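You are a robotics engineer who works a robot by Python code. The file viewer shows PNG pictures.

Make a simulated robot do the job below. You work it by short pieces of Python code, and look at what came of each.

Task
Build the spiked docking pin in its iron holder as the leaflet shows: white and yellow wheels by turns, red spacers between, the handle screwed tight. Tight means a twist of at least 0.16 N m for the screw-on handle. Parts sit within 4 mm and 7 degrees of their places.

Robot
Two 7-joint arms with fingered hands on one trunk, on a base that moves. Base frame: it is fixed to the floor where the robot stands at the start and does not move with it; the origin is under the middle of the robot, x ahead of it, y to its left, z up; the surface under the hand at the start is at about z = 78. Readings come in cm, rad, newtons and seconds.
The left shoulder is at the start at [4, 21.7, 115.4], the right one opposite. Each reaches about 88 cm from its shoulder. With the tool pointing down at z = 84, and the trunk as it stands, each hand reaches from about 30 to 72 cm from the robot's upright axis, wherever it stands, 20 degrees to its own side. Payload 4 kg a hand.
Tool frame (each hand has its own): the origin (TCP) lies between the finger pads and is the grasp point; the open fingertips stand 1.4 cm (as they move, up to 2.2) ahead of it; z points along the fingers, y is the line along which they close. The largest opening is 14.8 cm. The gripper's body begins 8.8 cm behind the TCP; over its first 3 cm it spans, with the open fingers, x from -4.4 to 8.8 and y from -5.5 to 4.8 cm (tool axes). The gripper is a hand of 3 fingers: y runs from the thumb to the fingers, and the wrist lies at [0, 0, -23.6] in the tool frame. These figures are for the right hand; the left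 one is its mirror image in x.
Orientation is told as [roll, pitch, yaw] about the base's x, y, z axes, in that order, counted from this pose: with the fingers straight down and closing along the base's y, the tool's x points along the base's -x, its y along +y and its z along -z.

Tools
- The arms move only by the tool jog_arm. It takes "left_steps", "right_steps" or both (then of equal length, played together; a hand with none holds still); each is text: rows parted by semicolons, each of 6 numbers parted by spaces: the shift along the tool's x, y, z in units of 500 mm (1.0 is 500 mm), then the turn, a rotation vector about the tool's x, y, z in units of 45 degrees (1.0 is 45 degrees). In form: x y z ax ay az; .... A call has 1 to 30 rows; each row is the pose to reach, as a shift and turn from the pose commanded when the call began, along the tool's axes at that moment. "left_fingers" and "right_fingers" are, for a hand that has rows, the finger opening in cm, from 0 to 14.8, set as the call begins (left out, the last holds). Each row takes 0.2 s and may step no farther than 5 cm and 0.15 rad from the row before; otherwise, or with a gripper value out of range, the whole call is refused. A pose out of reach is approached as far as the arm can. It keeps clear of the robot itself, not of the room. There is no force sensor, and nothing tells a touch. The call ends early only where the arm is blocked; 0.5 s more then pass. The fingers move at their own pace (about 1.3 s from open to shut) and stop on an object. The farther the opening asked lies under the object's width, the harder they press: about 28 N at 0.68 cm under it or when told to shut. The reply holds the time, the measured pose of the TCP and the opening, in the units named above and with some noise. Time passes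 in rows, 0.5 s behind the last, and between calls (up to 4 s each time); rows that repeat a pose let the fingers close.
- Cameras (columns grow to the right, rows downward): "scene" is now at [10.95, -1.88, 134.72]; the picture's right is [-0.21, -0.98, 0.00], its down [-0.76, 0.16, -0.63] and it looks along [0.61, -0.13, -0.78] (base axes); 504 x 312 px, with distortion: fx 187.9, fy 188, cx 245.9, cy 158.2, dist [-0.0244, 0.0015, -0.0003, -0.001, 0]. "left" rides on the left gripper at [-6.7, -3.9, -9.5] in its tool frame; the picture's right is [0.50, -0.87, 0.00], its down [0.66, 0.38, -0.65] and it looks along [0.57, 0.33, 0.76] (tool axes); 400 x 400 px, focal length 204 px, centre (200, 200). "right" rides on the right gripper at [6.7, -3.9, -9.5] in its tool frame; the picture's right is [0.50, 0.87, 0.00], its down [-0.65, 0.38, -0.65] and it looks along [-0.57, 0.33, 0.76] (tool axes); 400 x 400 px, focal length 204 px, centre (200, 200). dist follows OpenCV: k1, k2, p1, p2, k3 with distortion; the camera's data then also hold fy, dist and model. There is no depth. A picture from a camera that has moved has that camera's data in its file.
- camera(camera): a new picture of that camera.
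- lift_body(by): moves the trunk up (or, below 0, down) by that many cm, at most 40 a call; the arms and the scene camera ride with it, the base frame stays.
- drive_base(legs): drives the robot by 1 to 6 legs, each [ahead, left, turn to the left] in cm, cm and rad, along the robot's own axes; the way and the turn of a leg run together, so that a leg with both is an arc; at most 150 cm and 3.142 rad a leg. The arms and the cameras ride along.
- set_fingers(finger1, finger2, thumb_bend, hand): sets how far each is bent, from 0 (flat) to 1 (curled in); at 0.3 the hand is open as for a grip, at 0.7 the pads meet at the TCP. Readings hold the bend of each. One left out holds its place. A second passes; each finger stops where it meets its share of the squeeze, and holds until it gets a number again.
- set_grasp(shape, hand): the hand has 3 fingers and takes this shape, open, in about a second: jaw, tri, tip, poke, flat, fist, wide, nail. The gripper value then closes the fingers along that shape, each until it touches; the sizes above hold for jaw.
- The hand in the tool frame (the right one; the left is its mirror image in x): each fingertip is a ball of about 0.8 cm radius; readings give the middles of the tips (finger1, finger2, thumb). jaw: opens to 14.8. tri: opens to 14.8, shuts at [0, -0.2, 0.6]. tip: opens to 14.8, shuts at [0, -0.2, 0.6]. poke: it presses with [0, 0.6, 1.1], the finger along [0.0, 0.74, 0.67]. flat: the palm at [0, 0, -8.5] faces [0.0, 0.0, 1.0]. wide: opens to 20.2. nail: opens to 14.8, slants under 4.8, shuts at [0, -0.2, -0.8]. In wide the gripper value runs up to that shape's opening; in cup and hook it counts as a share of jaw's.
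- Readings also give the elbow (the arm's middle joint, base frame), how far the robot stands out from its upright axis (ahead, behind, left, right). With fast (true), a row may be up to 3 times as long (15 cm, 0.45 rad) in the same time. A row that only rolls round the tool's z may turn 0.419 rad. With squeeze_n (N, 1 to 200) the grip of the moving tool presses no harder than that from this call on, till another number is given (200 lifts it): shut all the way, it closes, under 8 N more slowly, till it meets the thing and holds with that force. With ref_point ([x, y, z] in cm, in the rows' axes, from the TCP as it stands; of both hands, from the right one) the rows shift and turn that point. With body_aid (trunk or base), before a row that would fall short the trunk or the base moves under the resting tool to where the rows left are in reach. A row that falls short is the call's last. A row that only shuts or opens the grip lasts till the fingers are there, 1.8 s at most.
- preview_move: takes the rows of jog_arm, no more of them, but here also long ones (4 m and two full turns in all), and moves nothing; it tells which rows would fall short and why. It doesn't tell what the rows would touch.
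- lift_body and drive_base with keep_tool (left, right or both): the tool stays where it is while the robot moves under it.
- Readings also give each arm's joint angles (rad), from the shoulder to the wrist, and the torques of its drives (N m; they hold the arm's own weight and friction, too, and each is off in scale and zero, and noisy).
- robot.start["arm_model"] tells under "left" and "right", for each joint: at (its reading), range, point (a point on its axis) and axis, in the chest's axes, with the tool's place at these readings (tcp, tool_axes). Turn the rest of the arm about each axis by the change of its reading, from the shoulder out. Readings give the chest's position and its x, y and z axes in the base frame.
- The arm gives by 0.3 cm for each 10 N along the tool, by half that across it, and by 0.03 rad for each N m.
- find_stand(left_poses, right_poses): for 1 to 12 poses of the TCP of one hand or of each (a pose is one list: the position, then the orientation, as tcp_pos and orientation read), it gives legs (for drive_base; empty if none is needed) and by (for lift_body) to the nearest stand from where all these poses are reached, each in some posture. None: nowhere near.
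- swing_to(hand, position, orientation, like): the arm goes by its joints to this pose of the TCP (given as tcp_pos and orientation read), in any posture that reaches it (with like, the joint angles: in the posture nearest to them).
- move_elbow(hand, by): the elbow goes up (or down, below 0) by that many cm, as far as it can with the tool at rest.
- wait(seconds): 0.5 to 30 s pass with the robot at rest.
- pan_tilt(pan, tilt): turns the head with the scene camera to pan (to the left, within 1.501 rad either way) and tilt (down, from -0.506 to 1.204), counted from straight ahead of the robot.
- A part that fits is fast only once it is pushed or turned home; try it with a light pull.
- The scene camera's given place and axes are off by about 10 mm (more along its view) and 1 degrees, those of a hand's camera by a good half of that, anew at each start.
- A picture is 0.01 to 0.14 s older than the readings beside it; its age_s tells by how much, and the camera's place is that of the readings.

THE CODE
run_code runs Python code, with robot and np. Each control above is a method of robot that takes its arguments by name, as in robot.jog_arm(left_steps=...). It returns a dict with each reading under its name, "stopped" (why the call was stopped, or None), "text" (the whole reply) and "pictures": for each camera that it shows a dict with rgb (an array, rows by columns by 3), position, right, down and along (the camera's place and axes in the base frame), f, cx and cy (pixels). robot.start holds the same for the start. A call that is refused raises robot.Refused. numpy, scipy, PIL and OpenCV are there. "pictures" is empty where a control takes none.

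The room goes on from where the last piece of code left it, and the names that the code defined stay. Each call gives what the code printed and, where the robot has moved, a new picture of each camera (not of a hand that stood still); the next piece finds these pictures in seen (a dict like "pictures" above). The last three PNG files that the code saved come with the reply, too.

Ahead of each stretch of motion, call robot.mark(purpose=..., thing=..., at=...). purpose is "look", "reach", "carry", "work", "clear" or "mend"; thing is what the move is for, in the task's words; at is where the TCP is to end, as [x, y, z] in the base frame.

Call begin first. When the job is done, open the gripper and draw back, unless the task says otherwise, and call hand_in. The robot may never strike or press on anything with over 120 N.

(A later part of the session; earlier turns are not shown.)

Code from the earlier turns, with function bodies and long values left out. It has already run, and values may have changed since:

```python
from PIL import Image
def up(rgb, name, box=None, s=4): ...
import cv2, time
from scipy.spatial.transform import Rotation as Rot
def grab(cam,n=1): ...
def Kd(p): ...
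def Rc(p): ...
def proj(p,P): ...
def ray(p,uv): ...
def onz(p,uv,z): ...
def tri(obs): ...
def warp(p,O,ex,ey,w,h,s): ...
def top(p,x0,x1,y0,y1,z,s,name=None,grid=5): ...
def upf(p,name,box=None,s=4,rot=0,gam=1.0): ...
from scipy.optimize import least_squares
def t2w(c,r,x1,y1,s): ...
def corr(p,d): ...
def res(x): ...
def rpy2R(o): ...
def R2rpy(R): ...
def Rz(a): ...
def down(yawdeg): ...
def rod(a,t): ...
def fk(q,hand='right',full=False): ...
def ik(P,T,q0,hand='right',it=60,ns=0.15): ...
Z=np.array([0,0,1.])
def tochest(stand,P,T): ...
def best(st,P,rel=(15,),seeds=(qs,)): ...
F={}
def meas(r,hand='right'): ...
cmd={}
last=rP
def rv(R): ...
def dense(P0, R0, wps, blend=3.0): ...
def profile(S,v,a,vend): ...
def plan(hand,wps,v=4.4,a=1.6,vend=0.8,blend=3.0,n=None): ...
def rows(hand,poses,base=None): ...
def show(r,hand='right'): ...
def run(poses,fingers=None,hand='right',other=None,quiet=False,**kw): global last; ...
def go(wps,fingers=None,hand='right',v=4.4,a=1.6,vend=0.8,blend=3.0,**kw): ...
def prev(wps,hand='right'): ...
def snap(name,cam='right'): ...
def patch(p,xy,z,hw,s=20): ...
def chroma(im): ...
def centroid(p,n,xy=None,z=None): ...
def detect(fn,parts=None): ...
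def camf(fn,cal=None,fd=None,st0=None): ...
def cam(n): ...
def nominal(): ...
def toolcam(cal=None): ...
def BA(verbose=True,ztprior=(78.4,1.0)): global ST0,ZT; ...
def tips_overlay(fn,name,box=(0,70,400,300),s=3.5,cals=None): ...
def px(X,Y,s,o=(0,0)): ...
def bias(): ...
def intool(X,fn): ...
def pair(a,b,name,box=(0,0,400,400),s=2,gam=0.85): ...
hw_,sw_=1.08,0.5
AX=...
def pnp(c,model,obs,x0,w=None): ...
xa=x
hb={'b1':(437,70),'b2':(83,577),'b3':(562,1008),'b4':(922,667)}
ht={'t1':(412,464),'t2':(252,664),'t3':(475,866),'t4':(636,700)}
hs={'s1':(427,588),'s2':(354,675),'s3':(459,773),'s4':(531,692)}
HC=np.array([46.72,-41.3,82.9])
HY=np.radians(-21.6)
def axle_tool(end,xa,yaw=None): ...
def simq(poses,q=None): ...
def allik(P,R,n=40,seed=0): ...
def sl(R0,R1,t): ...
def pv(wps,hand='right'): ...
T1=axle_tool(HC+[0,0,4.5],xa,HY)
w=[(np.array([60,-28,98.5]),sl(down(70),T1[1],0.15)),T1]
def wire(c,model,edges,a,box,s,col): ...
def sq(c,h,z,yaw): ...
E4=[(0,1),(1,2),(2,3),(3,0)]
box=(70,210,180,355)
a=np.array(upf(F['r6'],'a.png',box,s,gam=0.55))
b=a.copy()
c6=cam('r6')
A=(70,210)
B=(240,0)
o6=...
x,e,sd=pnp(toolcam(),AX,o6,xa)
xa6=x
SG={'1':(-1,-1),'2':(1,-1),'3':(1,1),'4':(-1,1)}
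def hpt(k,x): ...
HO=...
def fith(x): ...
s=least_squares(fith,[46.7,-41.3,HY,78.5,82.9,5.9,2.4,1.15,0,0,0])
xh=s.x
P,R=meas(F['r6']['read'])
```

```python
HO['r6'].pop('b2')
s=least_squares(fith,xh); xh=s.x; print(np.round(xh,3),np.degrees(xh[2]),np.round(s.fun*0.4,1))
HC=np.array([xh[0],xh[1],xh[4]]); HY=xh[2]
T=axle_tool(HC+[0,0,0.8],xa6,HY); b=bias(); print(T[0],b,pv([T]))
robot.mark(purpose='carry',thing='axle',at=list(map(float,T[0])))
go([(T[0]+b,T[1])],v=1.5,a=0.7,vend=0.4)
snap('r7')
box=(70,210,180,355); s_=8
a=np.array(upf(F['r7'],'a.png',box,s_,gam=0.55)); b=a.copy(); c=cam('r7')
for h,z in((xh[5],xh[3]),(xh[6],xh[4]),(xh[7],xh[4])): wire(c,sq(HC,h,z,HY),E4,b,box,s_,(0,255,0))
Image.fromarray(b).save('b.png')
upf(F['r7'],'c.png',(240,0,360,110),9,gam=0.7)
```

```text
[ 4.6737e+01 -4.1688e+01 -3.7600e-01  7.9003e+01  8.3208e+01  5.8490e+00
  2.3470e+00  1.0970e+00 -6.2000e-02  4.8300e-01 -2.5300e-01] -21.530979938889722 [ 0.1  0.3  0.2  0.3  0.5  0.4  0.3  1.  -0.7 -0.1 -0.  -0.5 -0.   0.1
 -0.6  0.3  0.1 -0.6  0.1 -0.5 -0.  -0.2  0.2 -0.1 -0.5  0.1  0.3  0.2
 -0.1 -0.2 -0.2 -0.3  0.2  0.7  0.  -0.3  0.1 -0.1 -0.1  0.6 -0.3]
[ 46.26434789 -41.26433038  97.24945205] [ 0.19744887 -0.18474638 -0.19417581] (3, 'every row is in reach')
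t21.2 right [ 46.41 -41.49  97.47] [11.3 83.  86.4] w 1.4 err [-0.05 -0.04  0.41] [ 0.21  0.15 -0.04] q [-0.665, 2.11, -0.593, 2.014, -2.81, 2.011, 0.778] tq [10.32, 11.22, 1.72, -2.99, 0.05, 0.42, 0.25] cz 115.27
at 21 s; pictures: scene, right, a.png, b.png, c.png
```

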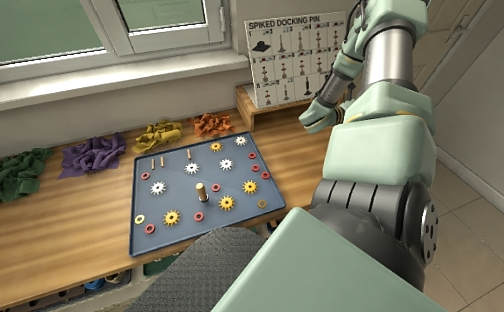

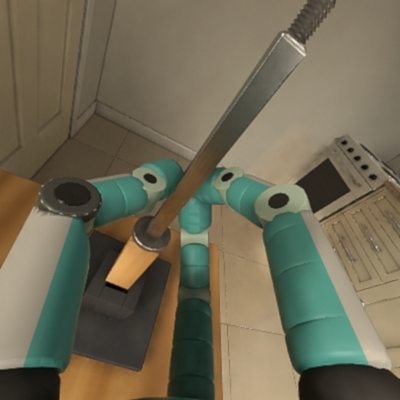

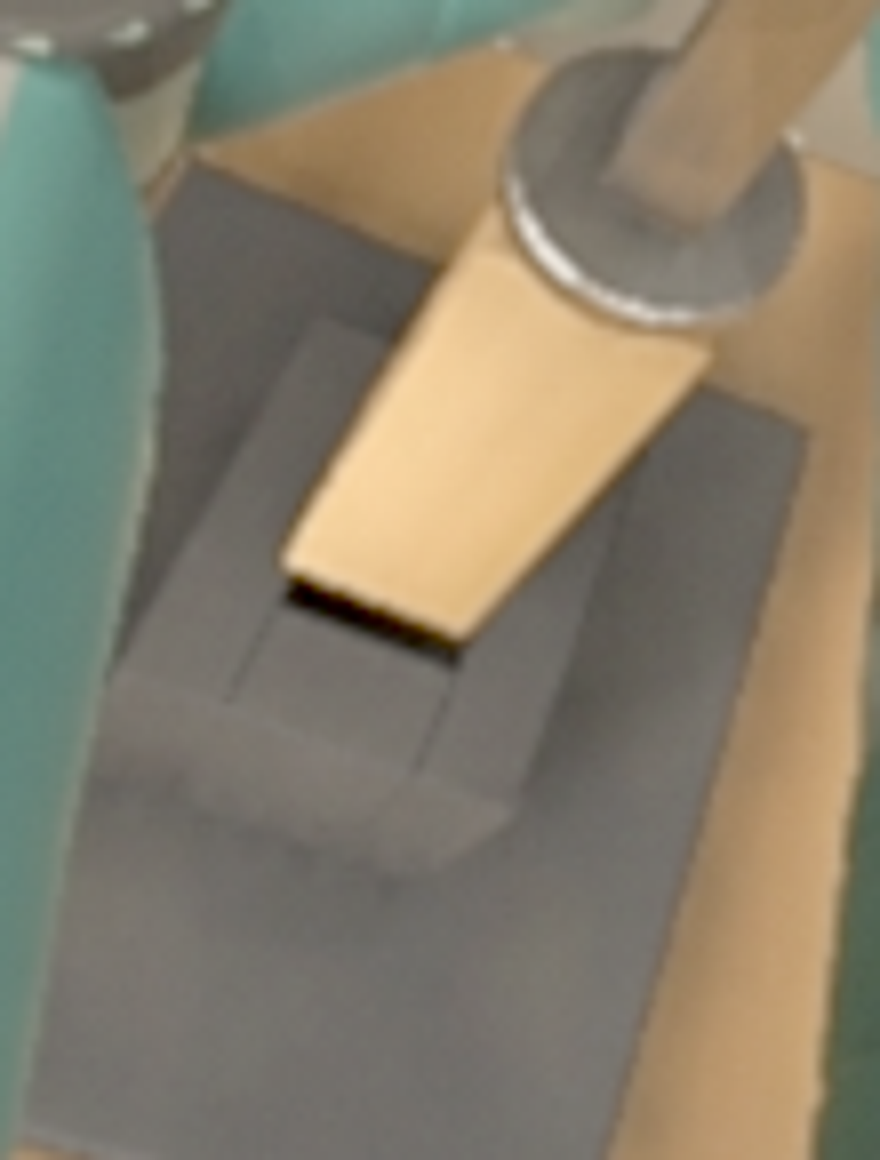

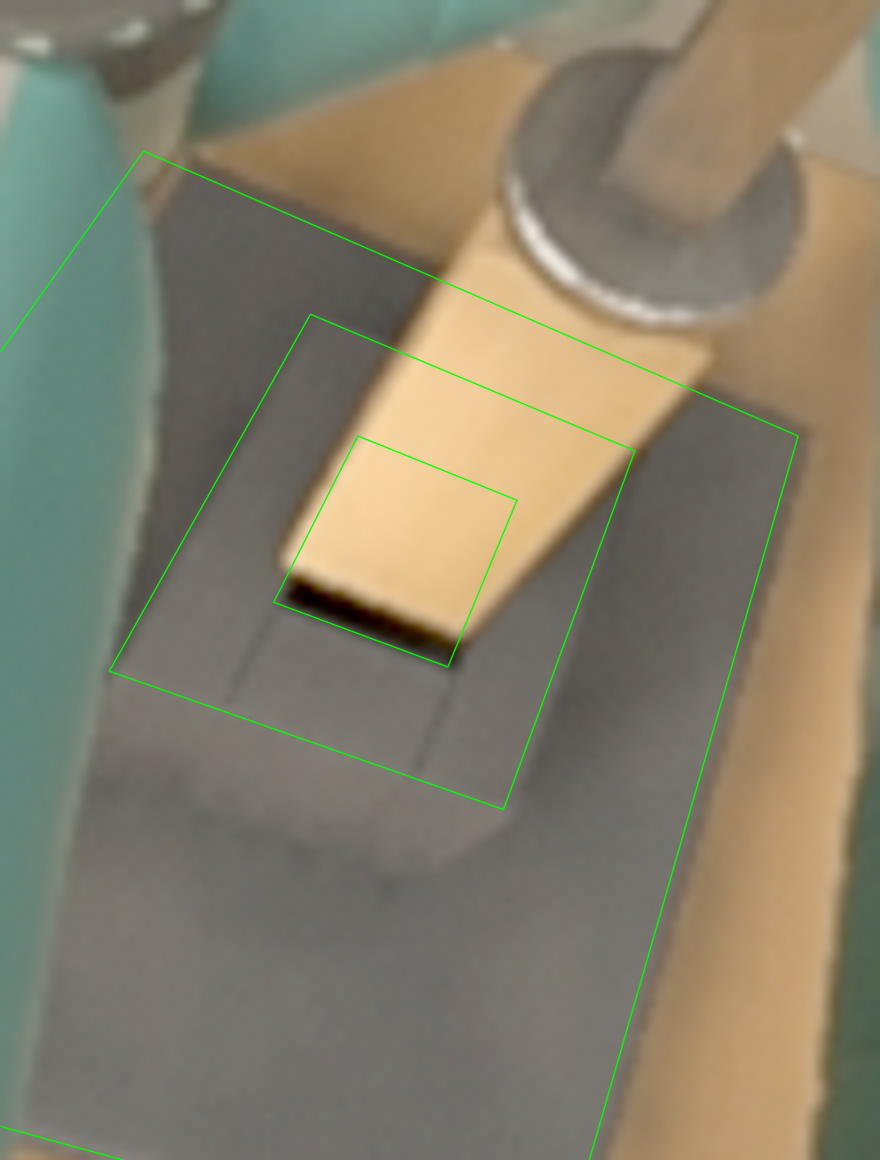

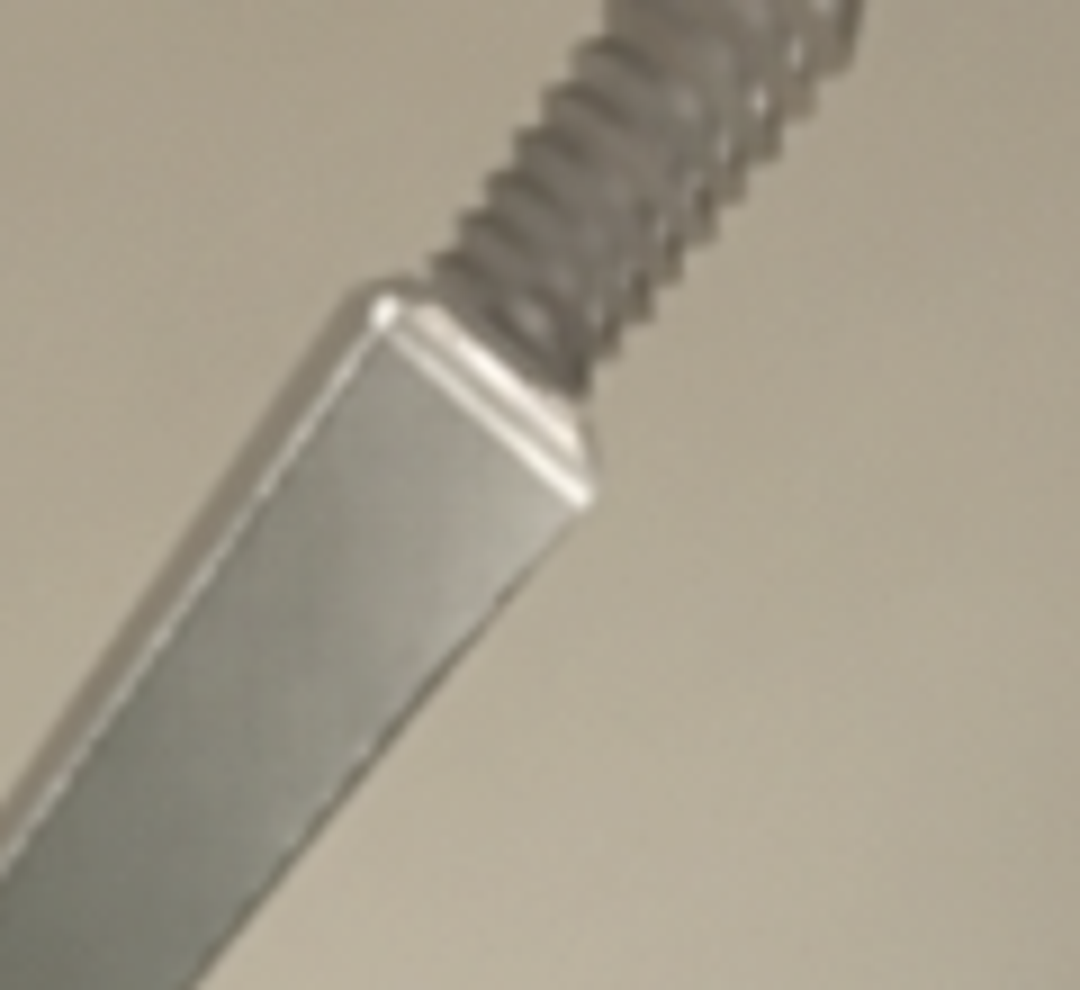

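```python
HO['r7']={k:px(*v,8,A) for k,v in {'b1':(809,430),'t2':(317,315),'t3':(108,678),'t4':(515,805),'m3':(228,705),'m4':(415,775),'s3':(282,602),'s4':(458,668)}.items()}
def fith2(x):
    r=[]
    for f,o in HO.items():
        for k,uv in o.items(): r.append((proj(cam(f),hpt(k,x)+(x[8:11] if f=='r0' else x[11:14] if f=='r6' else 0))-uv)/0.4)
    r+=[x[8:11]/0.3,x[11:14]/0.07]; return np.concatenate(r)
s=least_squares(fith2,np.r_[xh,0,0,0]); xh2=s.x; print(np.round(xh2,3),np.degrees(xh2[2]),np.round(s.fun*0.4,1))
o7={'hE_far':px(280,568,8,A),'hE_near':px(466,646,8,A),'hN_far':px(474,254,8,A),'hN_near':px(713,355,8,A),'sE_far':px(384,313,9,B),'sE_near':px(594,500,9,B)}
x,e,sd=pnp(toolcam(),AX,o7,xa6); print(np.round(x[:3],2),np.round(np.degrees(x[3:]),1),e.tolist()); xa7=x
xw,e,sd=pnp(cam('r7'),AX,o7,np.r_[HC+[0,0,1],rv(meas(F['r7']['read'])[1]@Rot.from_rotvec(xa7[3:]).as_matrix())]); Rw=Rot.from_rotvec(xw[3:]).as_matrix()
print('foot',xw[:3],'axis',Rw[:,0],'yaw',np.degrees(np.arctan2(Rw[1,2],Rw[0,2]))+90)
m=(onz(cam('r7'),o7['hE_far'],xw[2])+onz(cam('r7'),o7['hE_near'],xw[2]))/2; n=(onz(cam('r7'),HO['r7']['s3'],xh2[4])+onz(cam('r7'),HO['r7']['s4'],xh2[4]))/2
print(Rz(-xh2[2])@(m-n), Rz(-xh2[2])@(xw[:3]-[xh2[0],xh2[1],xh2[4]]))
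```

```text
[ 4.6786e+01 -4.1489e+01 -3.7400e-01  7.9757e+01  8.3844e+01  5.7300e+00
  2.3000e+00  1.0790e+00 -3.3700e-01  4.1500e-01 -3.3700e-01  5.7000e-02
 -3.2000e-02 -3.0000e-02] -21.443501601240268 [-0.1  0.3  0.2  0.4  0.6  0.5  0.3  1.  -0.7 -0.2  0.  -0.5  0.   0.
 -0.5  0.2  0.1 -0.6  0.1 -0.5  0.  -0.2  0.2 -0.2 -0.4 -0.1  0.5  0.3
 -0.1 -0.3 -0.1 -0.3  0.2  0.7  0.1 -0.2 -0.  -0.1 -0.4  0.4 -0.  -0.4
  1.  -0.8 -0.2  0.6 -0.2  0.6 -0.3 -0.  -0.1 -0.  -0.2 -0.1 -0.4  0.6
 -0.4  0.3 -0.2 -0.2]
[-13.12  -0.84   1.62] [-7.   5.7  1.6] [[0.2, 0.5], [-1.0, -0.8], [1.1, 0.1], [-0.2, 0.3], [-0.2, -0.2], [0.1, 0.1]]
foot [ 46.84349643 -41.72939097  84.09585622] axis [-0.00277895 -0.01701922  0.9998513 ] yaw -21.9690632007498
[ 0.125907   -0.20845217  0.25219185] [ 0.14151708 -0.20269089  0.25219185]
at 21 s; pictures: none, as the robot has not moved
```

```python
s=least_squares(lambda x:np.r_[fith2(x),(x[3]-78.55)/0.1],xh2); xh2=s.x; print(np.round(xh2,3),np.degrees(xh2[2]))
off=xw[:3]-[xh2[0],xh2[1],xh2[4]]; print(off, Rz(-xh2[2])@off)
HC=np.array([xh2[0],xh2[1],xh2[4]]); HY=xh2[2]
# straighten by the last degree about the foot, and lower
P,R=meas(last); foot=P+R@xa7[:3]
dRr=Rot.from_rotvec(np.cross(Rw[:,0],Z)).as_matrix()
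d=-off*[0.7,0.7,0]+[0,0,-1.1]
Pc,Rcm=cmd['right']; Pn=foot+dRr@(Pc-foot)+d
go([(Pn,dRr@Rcm)],v=0.6,a=0.5,vend=0.3)
snap('r8'); upf(F['r8'],'a.png',box,8,gam=0.55)
```

```text
[ 4.6562e+01 -4.1802e+01 -3.7400e-01  7.8609e+01  8.2873e+01  5.9630e+00
  2.3970e+00  1.1240e+00  3.3000e-01  4.7200e-01 -4.6200e-01  1.0300e-01
 -8.0000e-03 -5.3000e-02] -21.444237368823075
[0.2810224  0.07219588 1.22323287] [0.2351738  0.16993857 1.22323287]
t22.2 right [ 46.26 -41.19  96.16] [ 9.7 83.9 84.8] w 1.4 err [-0.04  0.09  0.21] [ 0.26 -0.12 -0.05] q [-0.799, 2.131, -0.541, 1.997, -2.756, 1.958, 0.88] tq [11.33, 8.93, 1.24, -2.32, 0.12, 0.46, 0.36] cz 115.57
at 22 s; pictures: scene, right, a.png
```

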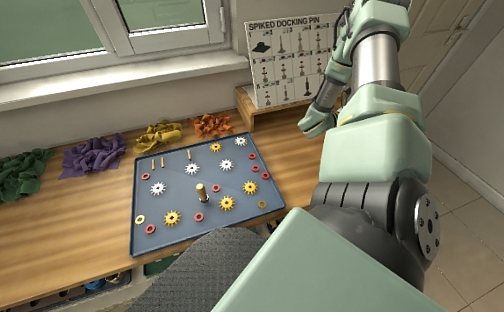

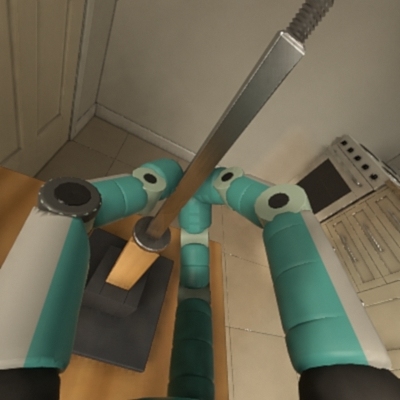

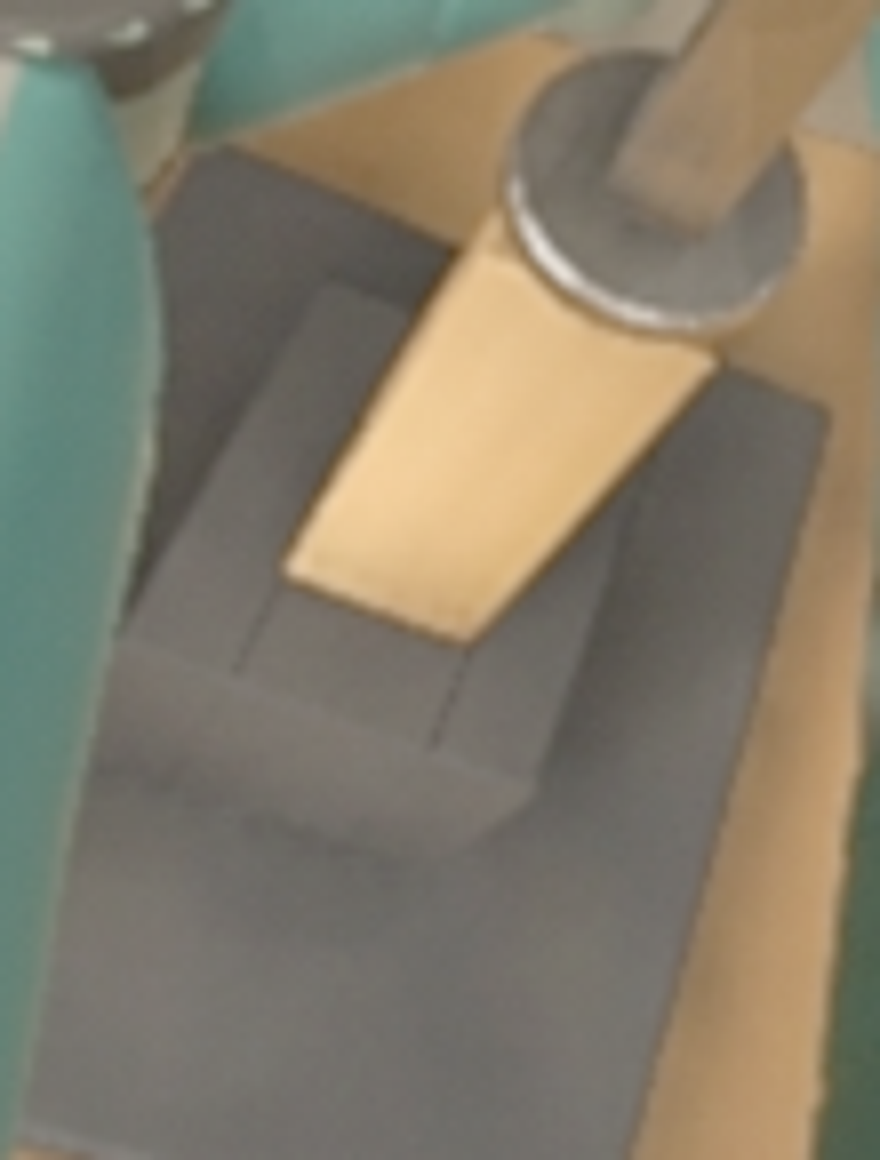

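```python
HO['r8']={k:px(*v,8,A) for k,v in {'b1':(833,408),'t2':(324,283),'t3':(112,642),'t4':(533,786),'m3':(232,678),'m4':(430,750)}.items()}
def f8(d): return np.concatenate([proj(cam('r8'),hpt(k,xh2)+d)-uv for k,uv in HO['r8'].items()]+[d/0.3])
s=least_squares(f8,np.zeros(3)); d8=s.x; print(d8,np.round(s.fun,1))
box2=(90,255,145,310)
ims=[]
for f,d in (('r7',0),('r8',d8)):
    a=np.array(upf(F[f],'a.png',box2,12,gam=0.55)); c=cam(f)
    for h,z in((xh2[6],xh2[4]),(xh2[7],xh2[4])): wire(c,np.array(sq(HC,h,z,HY))+d,E4,a,box2,12,(0,255,0))
    ims.append(a)
Image.fromarray(np.hstack(ims)).save('a.png')
upf(F['r8'],'c.png',(240,0,360,110),9,gam=0.7)
```

```text
[-0.00926301  0.03513755  0.08837218] [-0.9  0.7  0.2 -1.1  0.7 -0.2 -0.1  0.3  0.1  0.4 -0.4  0.1 -0.   0.1
  0.3]
at 22 s; pictures: a.png, c.png
```

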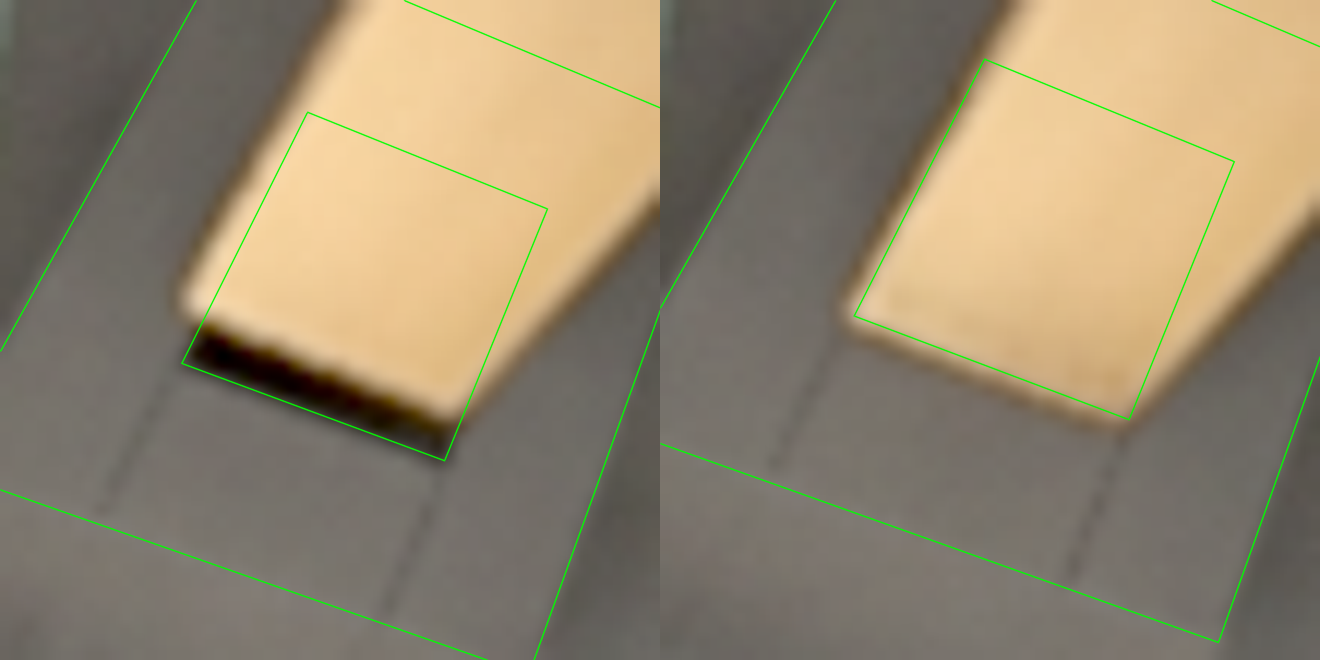

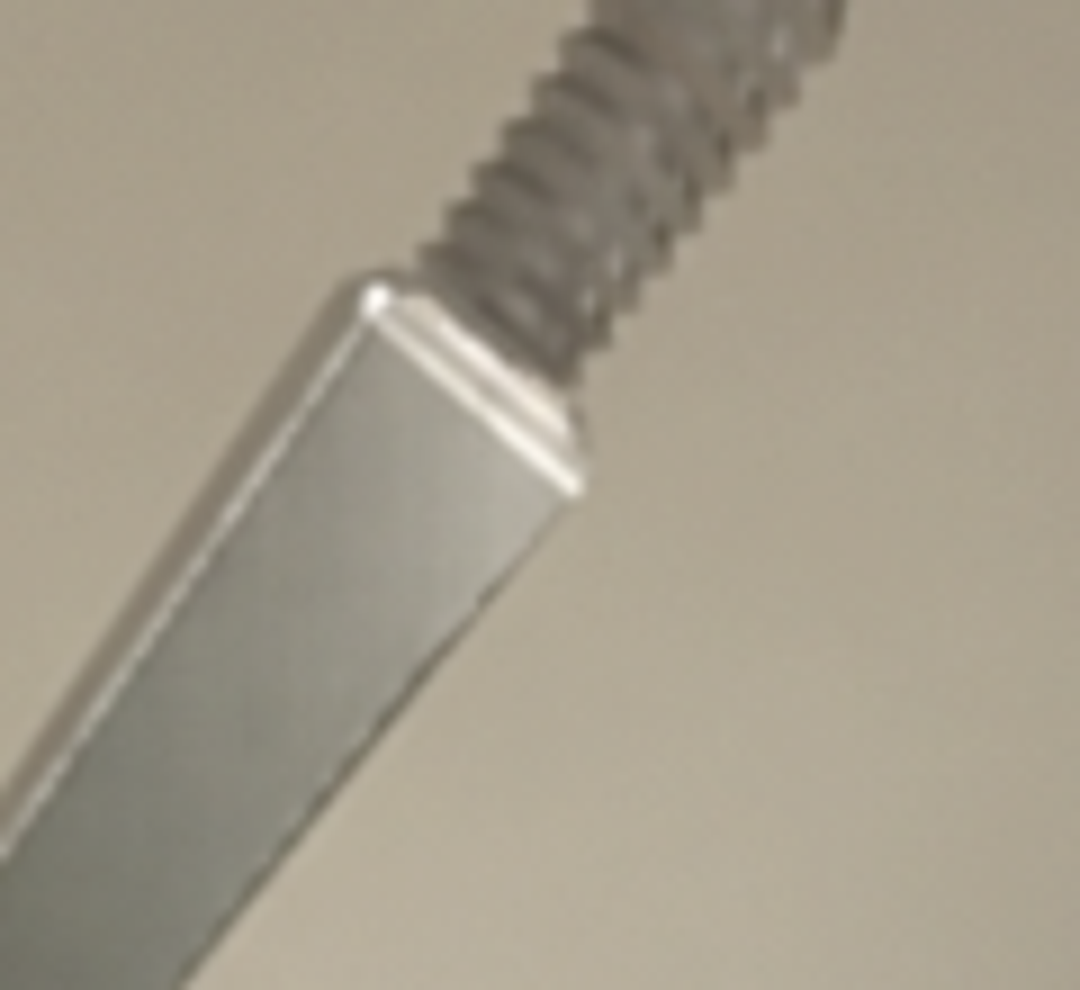

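```python
fw=Rz(HY)@[0,-1,0]
go([(cmd['right'][0]+0.04*fw+[0,0,-0.9],None)],v=0.35,a=0.3,vend=0.3)
snap('r9'); pair('r8','r9','a.png',(70,0,340,350),2.7,gam=0.6); print(last['right_fingertips'])
```

```text
t23.4 right [ 46.21 -41.25  95.3 ] [ 9.7 83.8 84.9] w 1.4 err [-0.08  0.07  0.25] [ 0.37 -0.13 -0.05] q [-0.834, 2.115, -0.51, 1.979, -2.763, 1.965, 0.881] tq [10.32, 8.61, 1.09, -2.47, 0.05, 0.58, 0.32] cz 115.56 
[[0.33, 0.54, 0.31], [-0.58, 0.5, 0.14], [-0.02, -1.39, 0.52]]
at 23 s; pictures: scene, right, a.png
```

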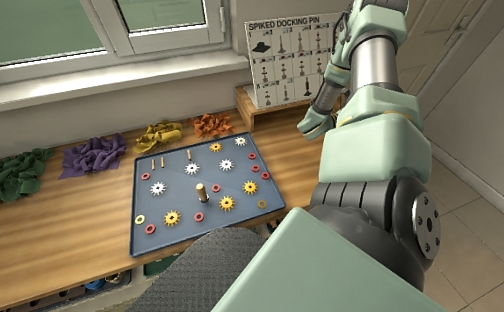

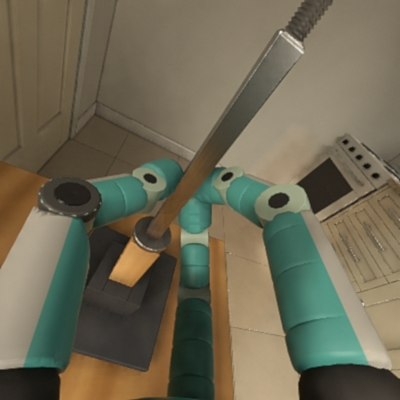

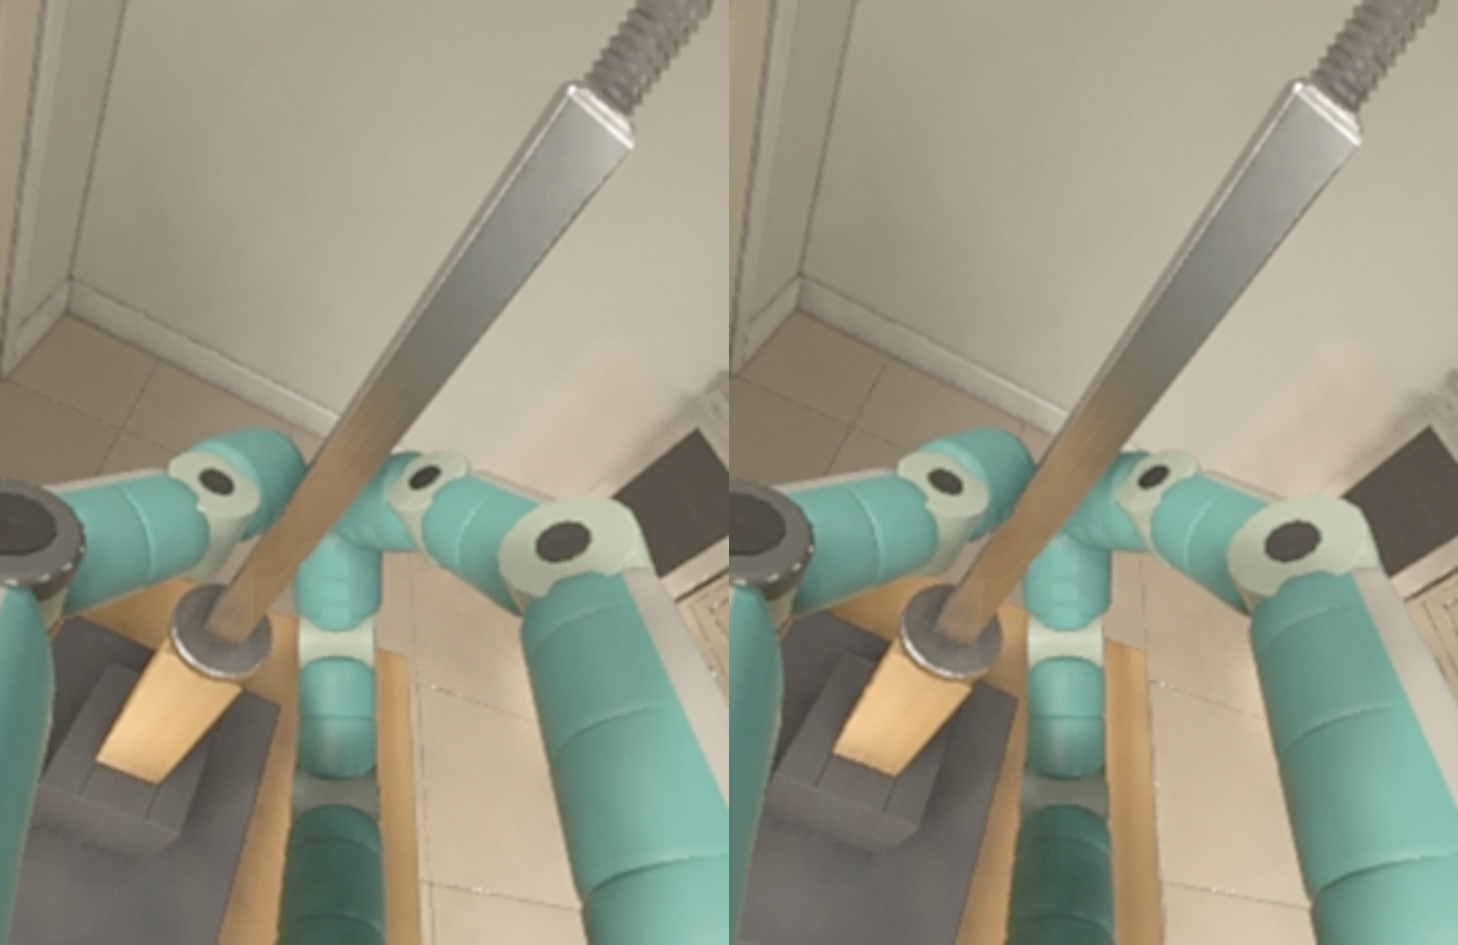

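```python
robot.mark(purpose='work',thing='axle',at=[46.2,-41.25,91.7])
go([(cmd['right'][0]+[0,0,-3.6],None)],v=0.8,a=0.5,vend=0.2)
snap('r10'); pair('r9','r10','a.png',(70,0,340,350),2.7,gam=0.6); print(last['right_fingertips'])
```

```text
t25.3 right [ 46.18 -41.13  92.32] [ 5.4 84.8 80.3] w 1.4 err [-0.11  0.19  0.87] [-0.7  -0.43 -0.29] q [-1.002, 2.07, -0.372, 1.911, -2.787, 2.0, 0.897] tq [8.79, 2.64, 3.84, 0.34, 0.15, -1.89, 0.2] cz 115.66 
[[0.51, 0.52, 0.31], [-0.46, 0.54, 0.15], [-0.02, -1.39, 0.52]]
at 25 s; pictures: scene, right, a.png
```

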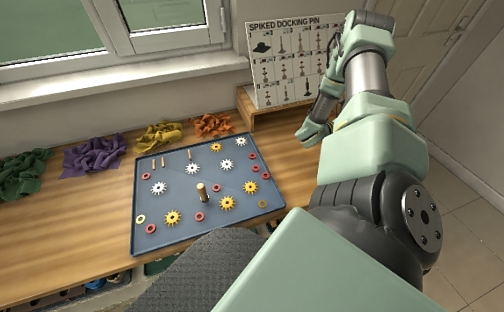

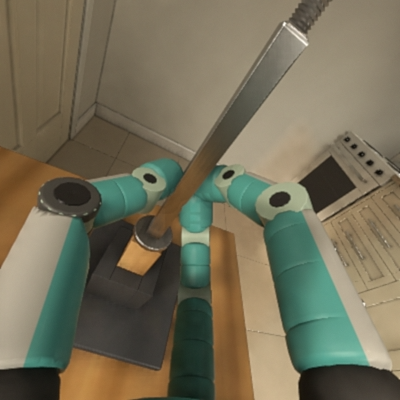

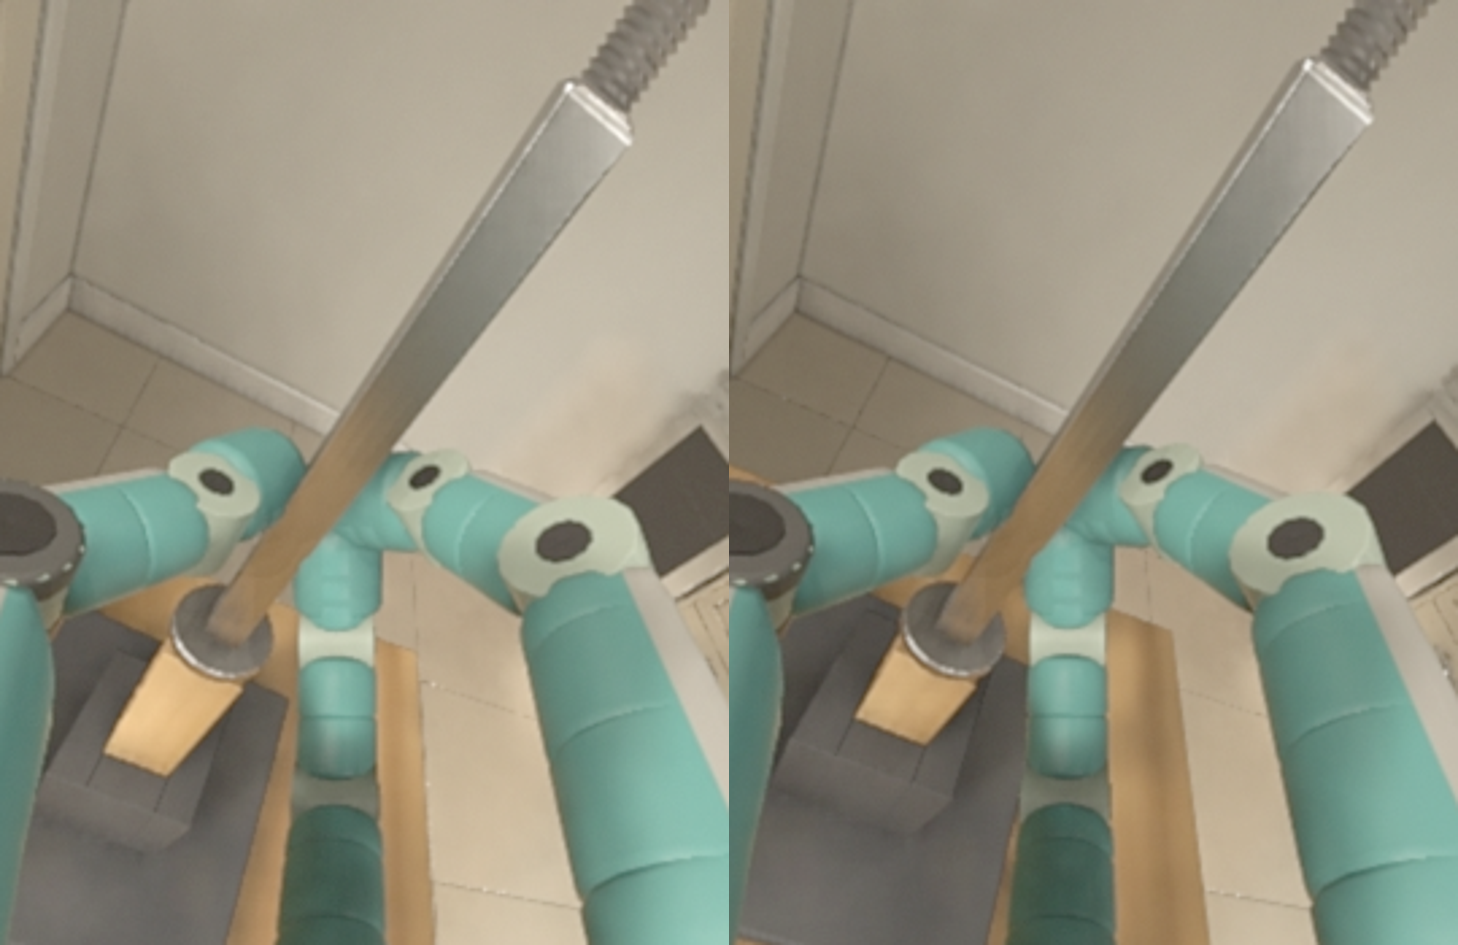

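```python
upf(F['r10'],'a.png',(65,205,190,380),7,gam=0.5); upf(F['r10'],'c.png',(240,0,360,110),9,gam=0.7)
upf(F['s0'],'b.png',(305,135,365,185),16,gam=0.6)
```

```text
at 25 s; pictures: a.png, c.png, b.png
```

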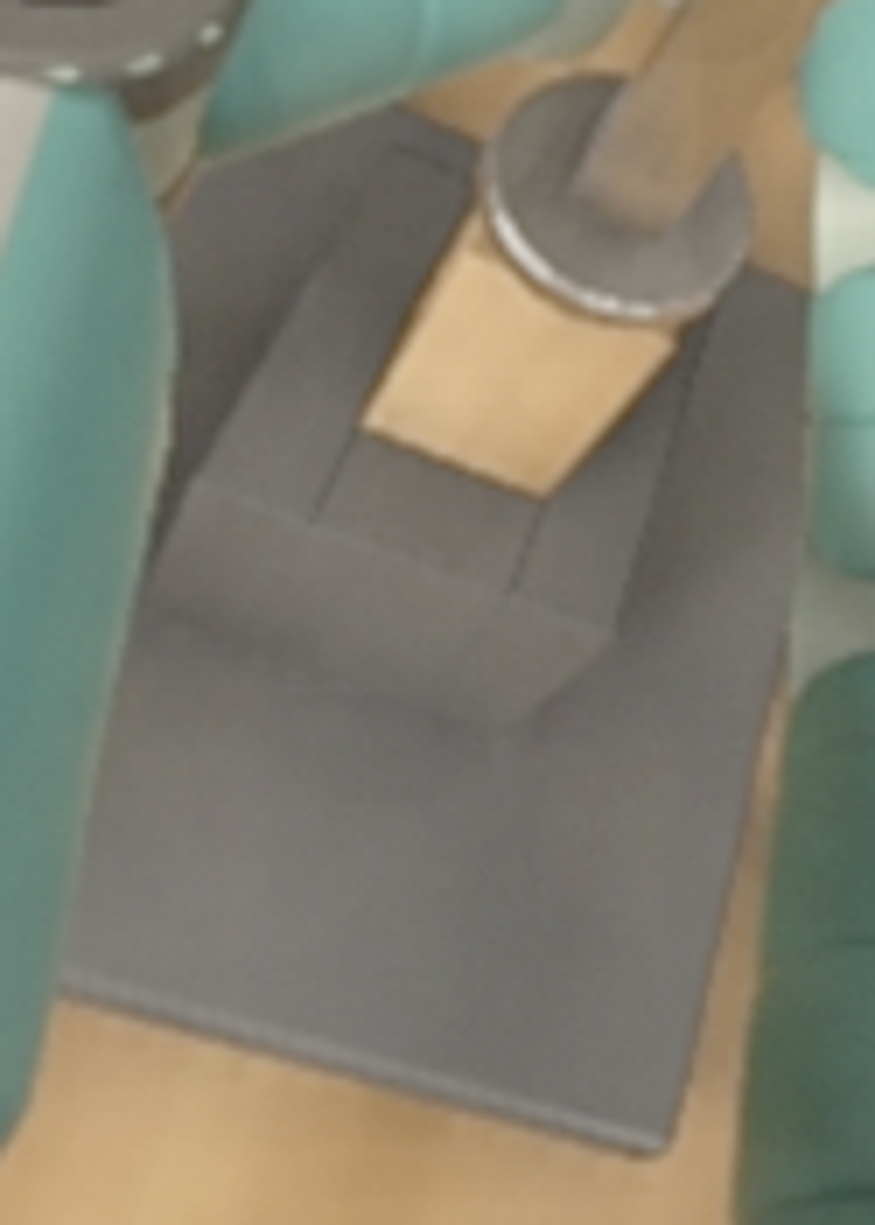

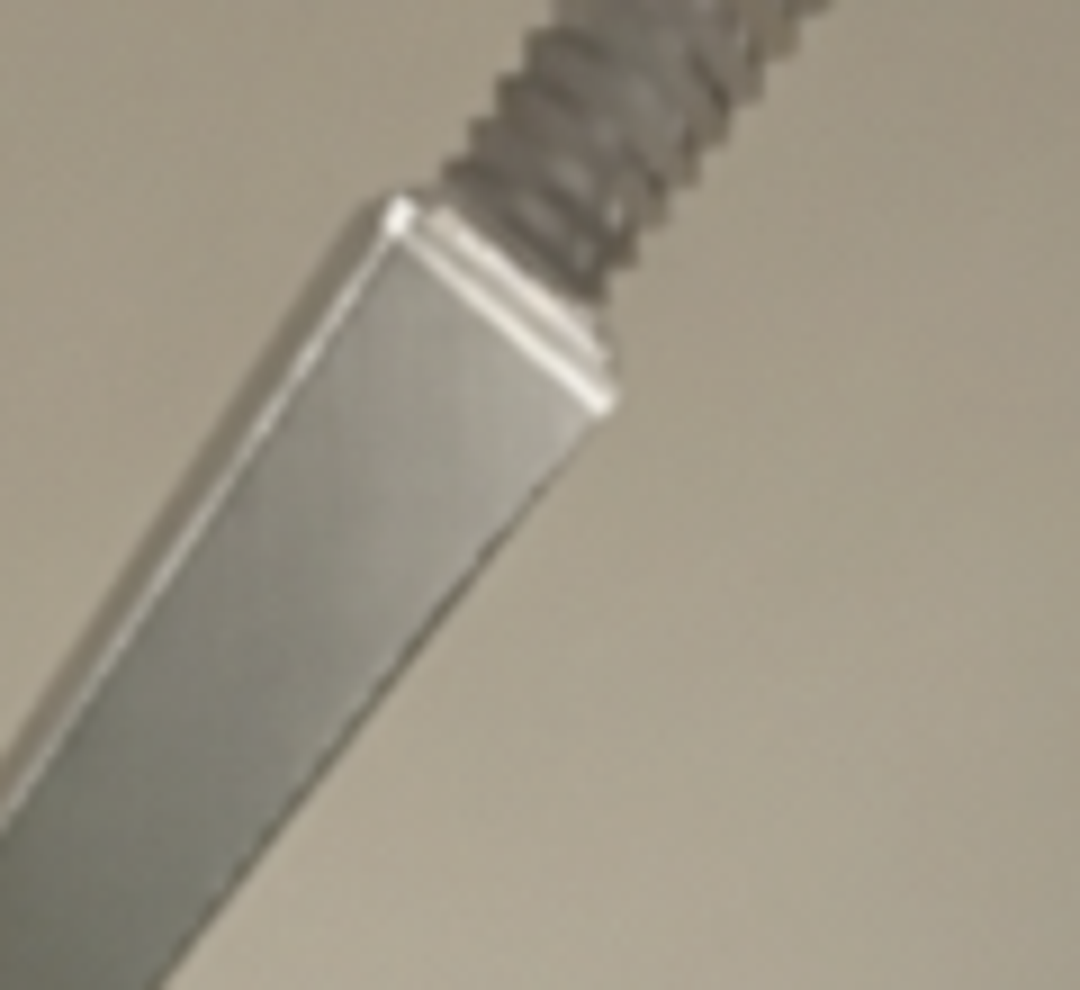

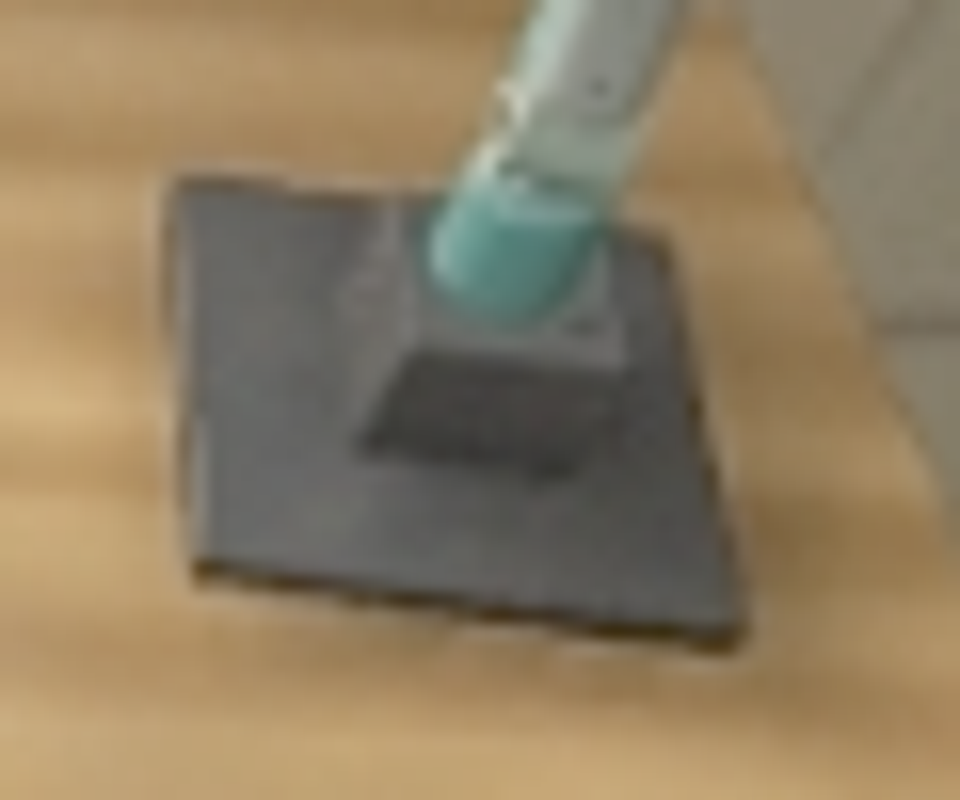

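```python
A2=(65,205)
HO['r10']={k:px(*v,7,A2) for k,v in {'b4':(668,1146),'t2':(395,143),'t3':(197,478),'t4':(613,637),'m3':(311,523),'m4':(509,596),'s3':(360,428),'s4':(546,499),'f4':(508,724)}.items()}
HO['r8']['f4']=px(436,858,8,A); HO['r7']['f4']=px(432,872,8,A); HO['r6']['f4']=px(375,770,8,A); HO['r0']['f4']=px(676,650,7,(45,0))
def hpt(k,x):
    h,z={'b':(x[5],x[3]),'t':(x[6],x[4]),'s':(x[7],x[4]),'m':(x[7],x[4]),'f':(x[6],x[3])}[k[0]]; sx,sy=SG[k[1]]
    v=[sx*h,sy*h,0] if k[0]!='m' else [sx*h,sy*x[6],0]
    return np.array([x[0],x[1],z])+Rz(x[2])@v
fl=list(HO)
def fith3(x):
    r=[]
    for i,f in enumerate(fl):
        d=x[8+3*i:11+3*i]
        for k,uv in HO[f].items(): r.append((proj(cam(f),hpt(k,x)+d)-uv)/0.45)
        r.append(d/(0.3 if f=='r0' else 0.07))
    return np.concatenate(r)
s=least_squares(fith3,np.r_[xh2[:8],np.zeros(3*len(fl))],loss='soft_l1'); xh3=s.x; print(np.round(xh3,2),np.degrees(xh3[2]),np.round(np.sqrt(np.diag(np.linalg.inv(s.jac.T@s.jac)))[:8],2))
o10={'hN_far':px(474,247,7,A2),'hN_near':px(680,345,7,A2),'sE_far':px(400,220,9,B),'sE_near':px(616,408,9,B)}
c=cam('r10')
def fa(x):
    Rw=Rot.from_rotvec(x[3:]).as_matrix(); r=[proj(c,x[:3]+Rw@AX[k])-uv for k,uv in o10.items()]
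    t=(xh3[4]-x[2])/Rw[2,0]
    for k,sy in (('s3',-1),('s4',1)): r.append((proj(c,x[:3]+Rw@[t,sy*hw_,-hw_])-HO['r10'][k])*0.5)
    return np.concatenate(r)
s=least_squares(fa,xw); print(s.x[:3],Rot.from_rotvec(s.x[3:]).as_matrix()[:,0],np.round(s.fun,1))
```

```text
[ 4.672e+01 -4.156e+01 -3.800e-01  7.961e+01  8.350e+01  5.760e+00
  2.320e+00  1.110e+00 -1.800e-01  4.400e-01 -2.700e-01  6.000e-02
 -3.000e-02 -1.000e-02 -3.000e-02 -3.000e-02  1.000e-02 -3.000e-02
  0.000e+00  2.000e-02  2.000e-02  6.000e-02 -1.000e-02] -21.615324784180796 [0.08 0.11 0.   0.36 0.29 0.08 0.03 0.02]
[ 46.7907971  -41.23216267  79.30212965] [-0.02352481 -0.04372264  0.9987667 ] [ 0.1  0.4 -0.6  0.   0.7  0.3 -0.6 -0.5  0.7 -0.5  0.1 -0. ]
at 25 s; pictures: none, as the robot has not moved
```

```python
ims=[top(cam(f),54,70,30,46,78.35,30,grid=2) for f in ('l0','r2','r1','s1')]
Image.fromarray(np.vstack([np.hstack(ims[:2]),np.hstack(ims[2:])])).save('a.png')
P,R=cmd['right']
back=P-7*R[:,2]+[0,0,2]
for m,f,yw in [([60,-24,101],0.15,70),([58,-20,102],0.3,70),([62,-18,100],0.1,60)]:
    w=[(back,R),(np.array(m,float),sl(down(yw),R,f)),(np.array([68,10,97.]),down(60)),(np.array([62.5,36,90.]),down(60))]
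    print(m,pv(w))
```

```text
[60, -24, 101] (28, 'w 24, 25, 26, 27, 28 (row 24: joint 1, 2 at its end (1 is at the shoulder); short by 3.0 cm and 0.0 rad; another posture of the arm reaches the last pose; with body_aid the robot looks for a place from which the rows are in reach)')
[58, -20, 102] (26, 'w 22, 23, 24, 25, 26 (row 22: joint 1, 2 at its end (1 is at the shoulder); short by 3.2 cm and 0.0 rad; another posture of the arm reaches the last pose; with body_aid the robot looks for a place from which the rows are in reach)')
[62, -18, 100] (27, 'w 23, 24, 25, 26, 27 (row 23: joint 1, 2 at its end (1 is at the shoulder); short by 3.0 cm and 0.0 rad; another posture of the arm reaches the last pose; with body_aid the robot looks for a place from which the rows are in reach)')
at 25 s; pictures: scene, a.png
```

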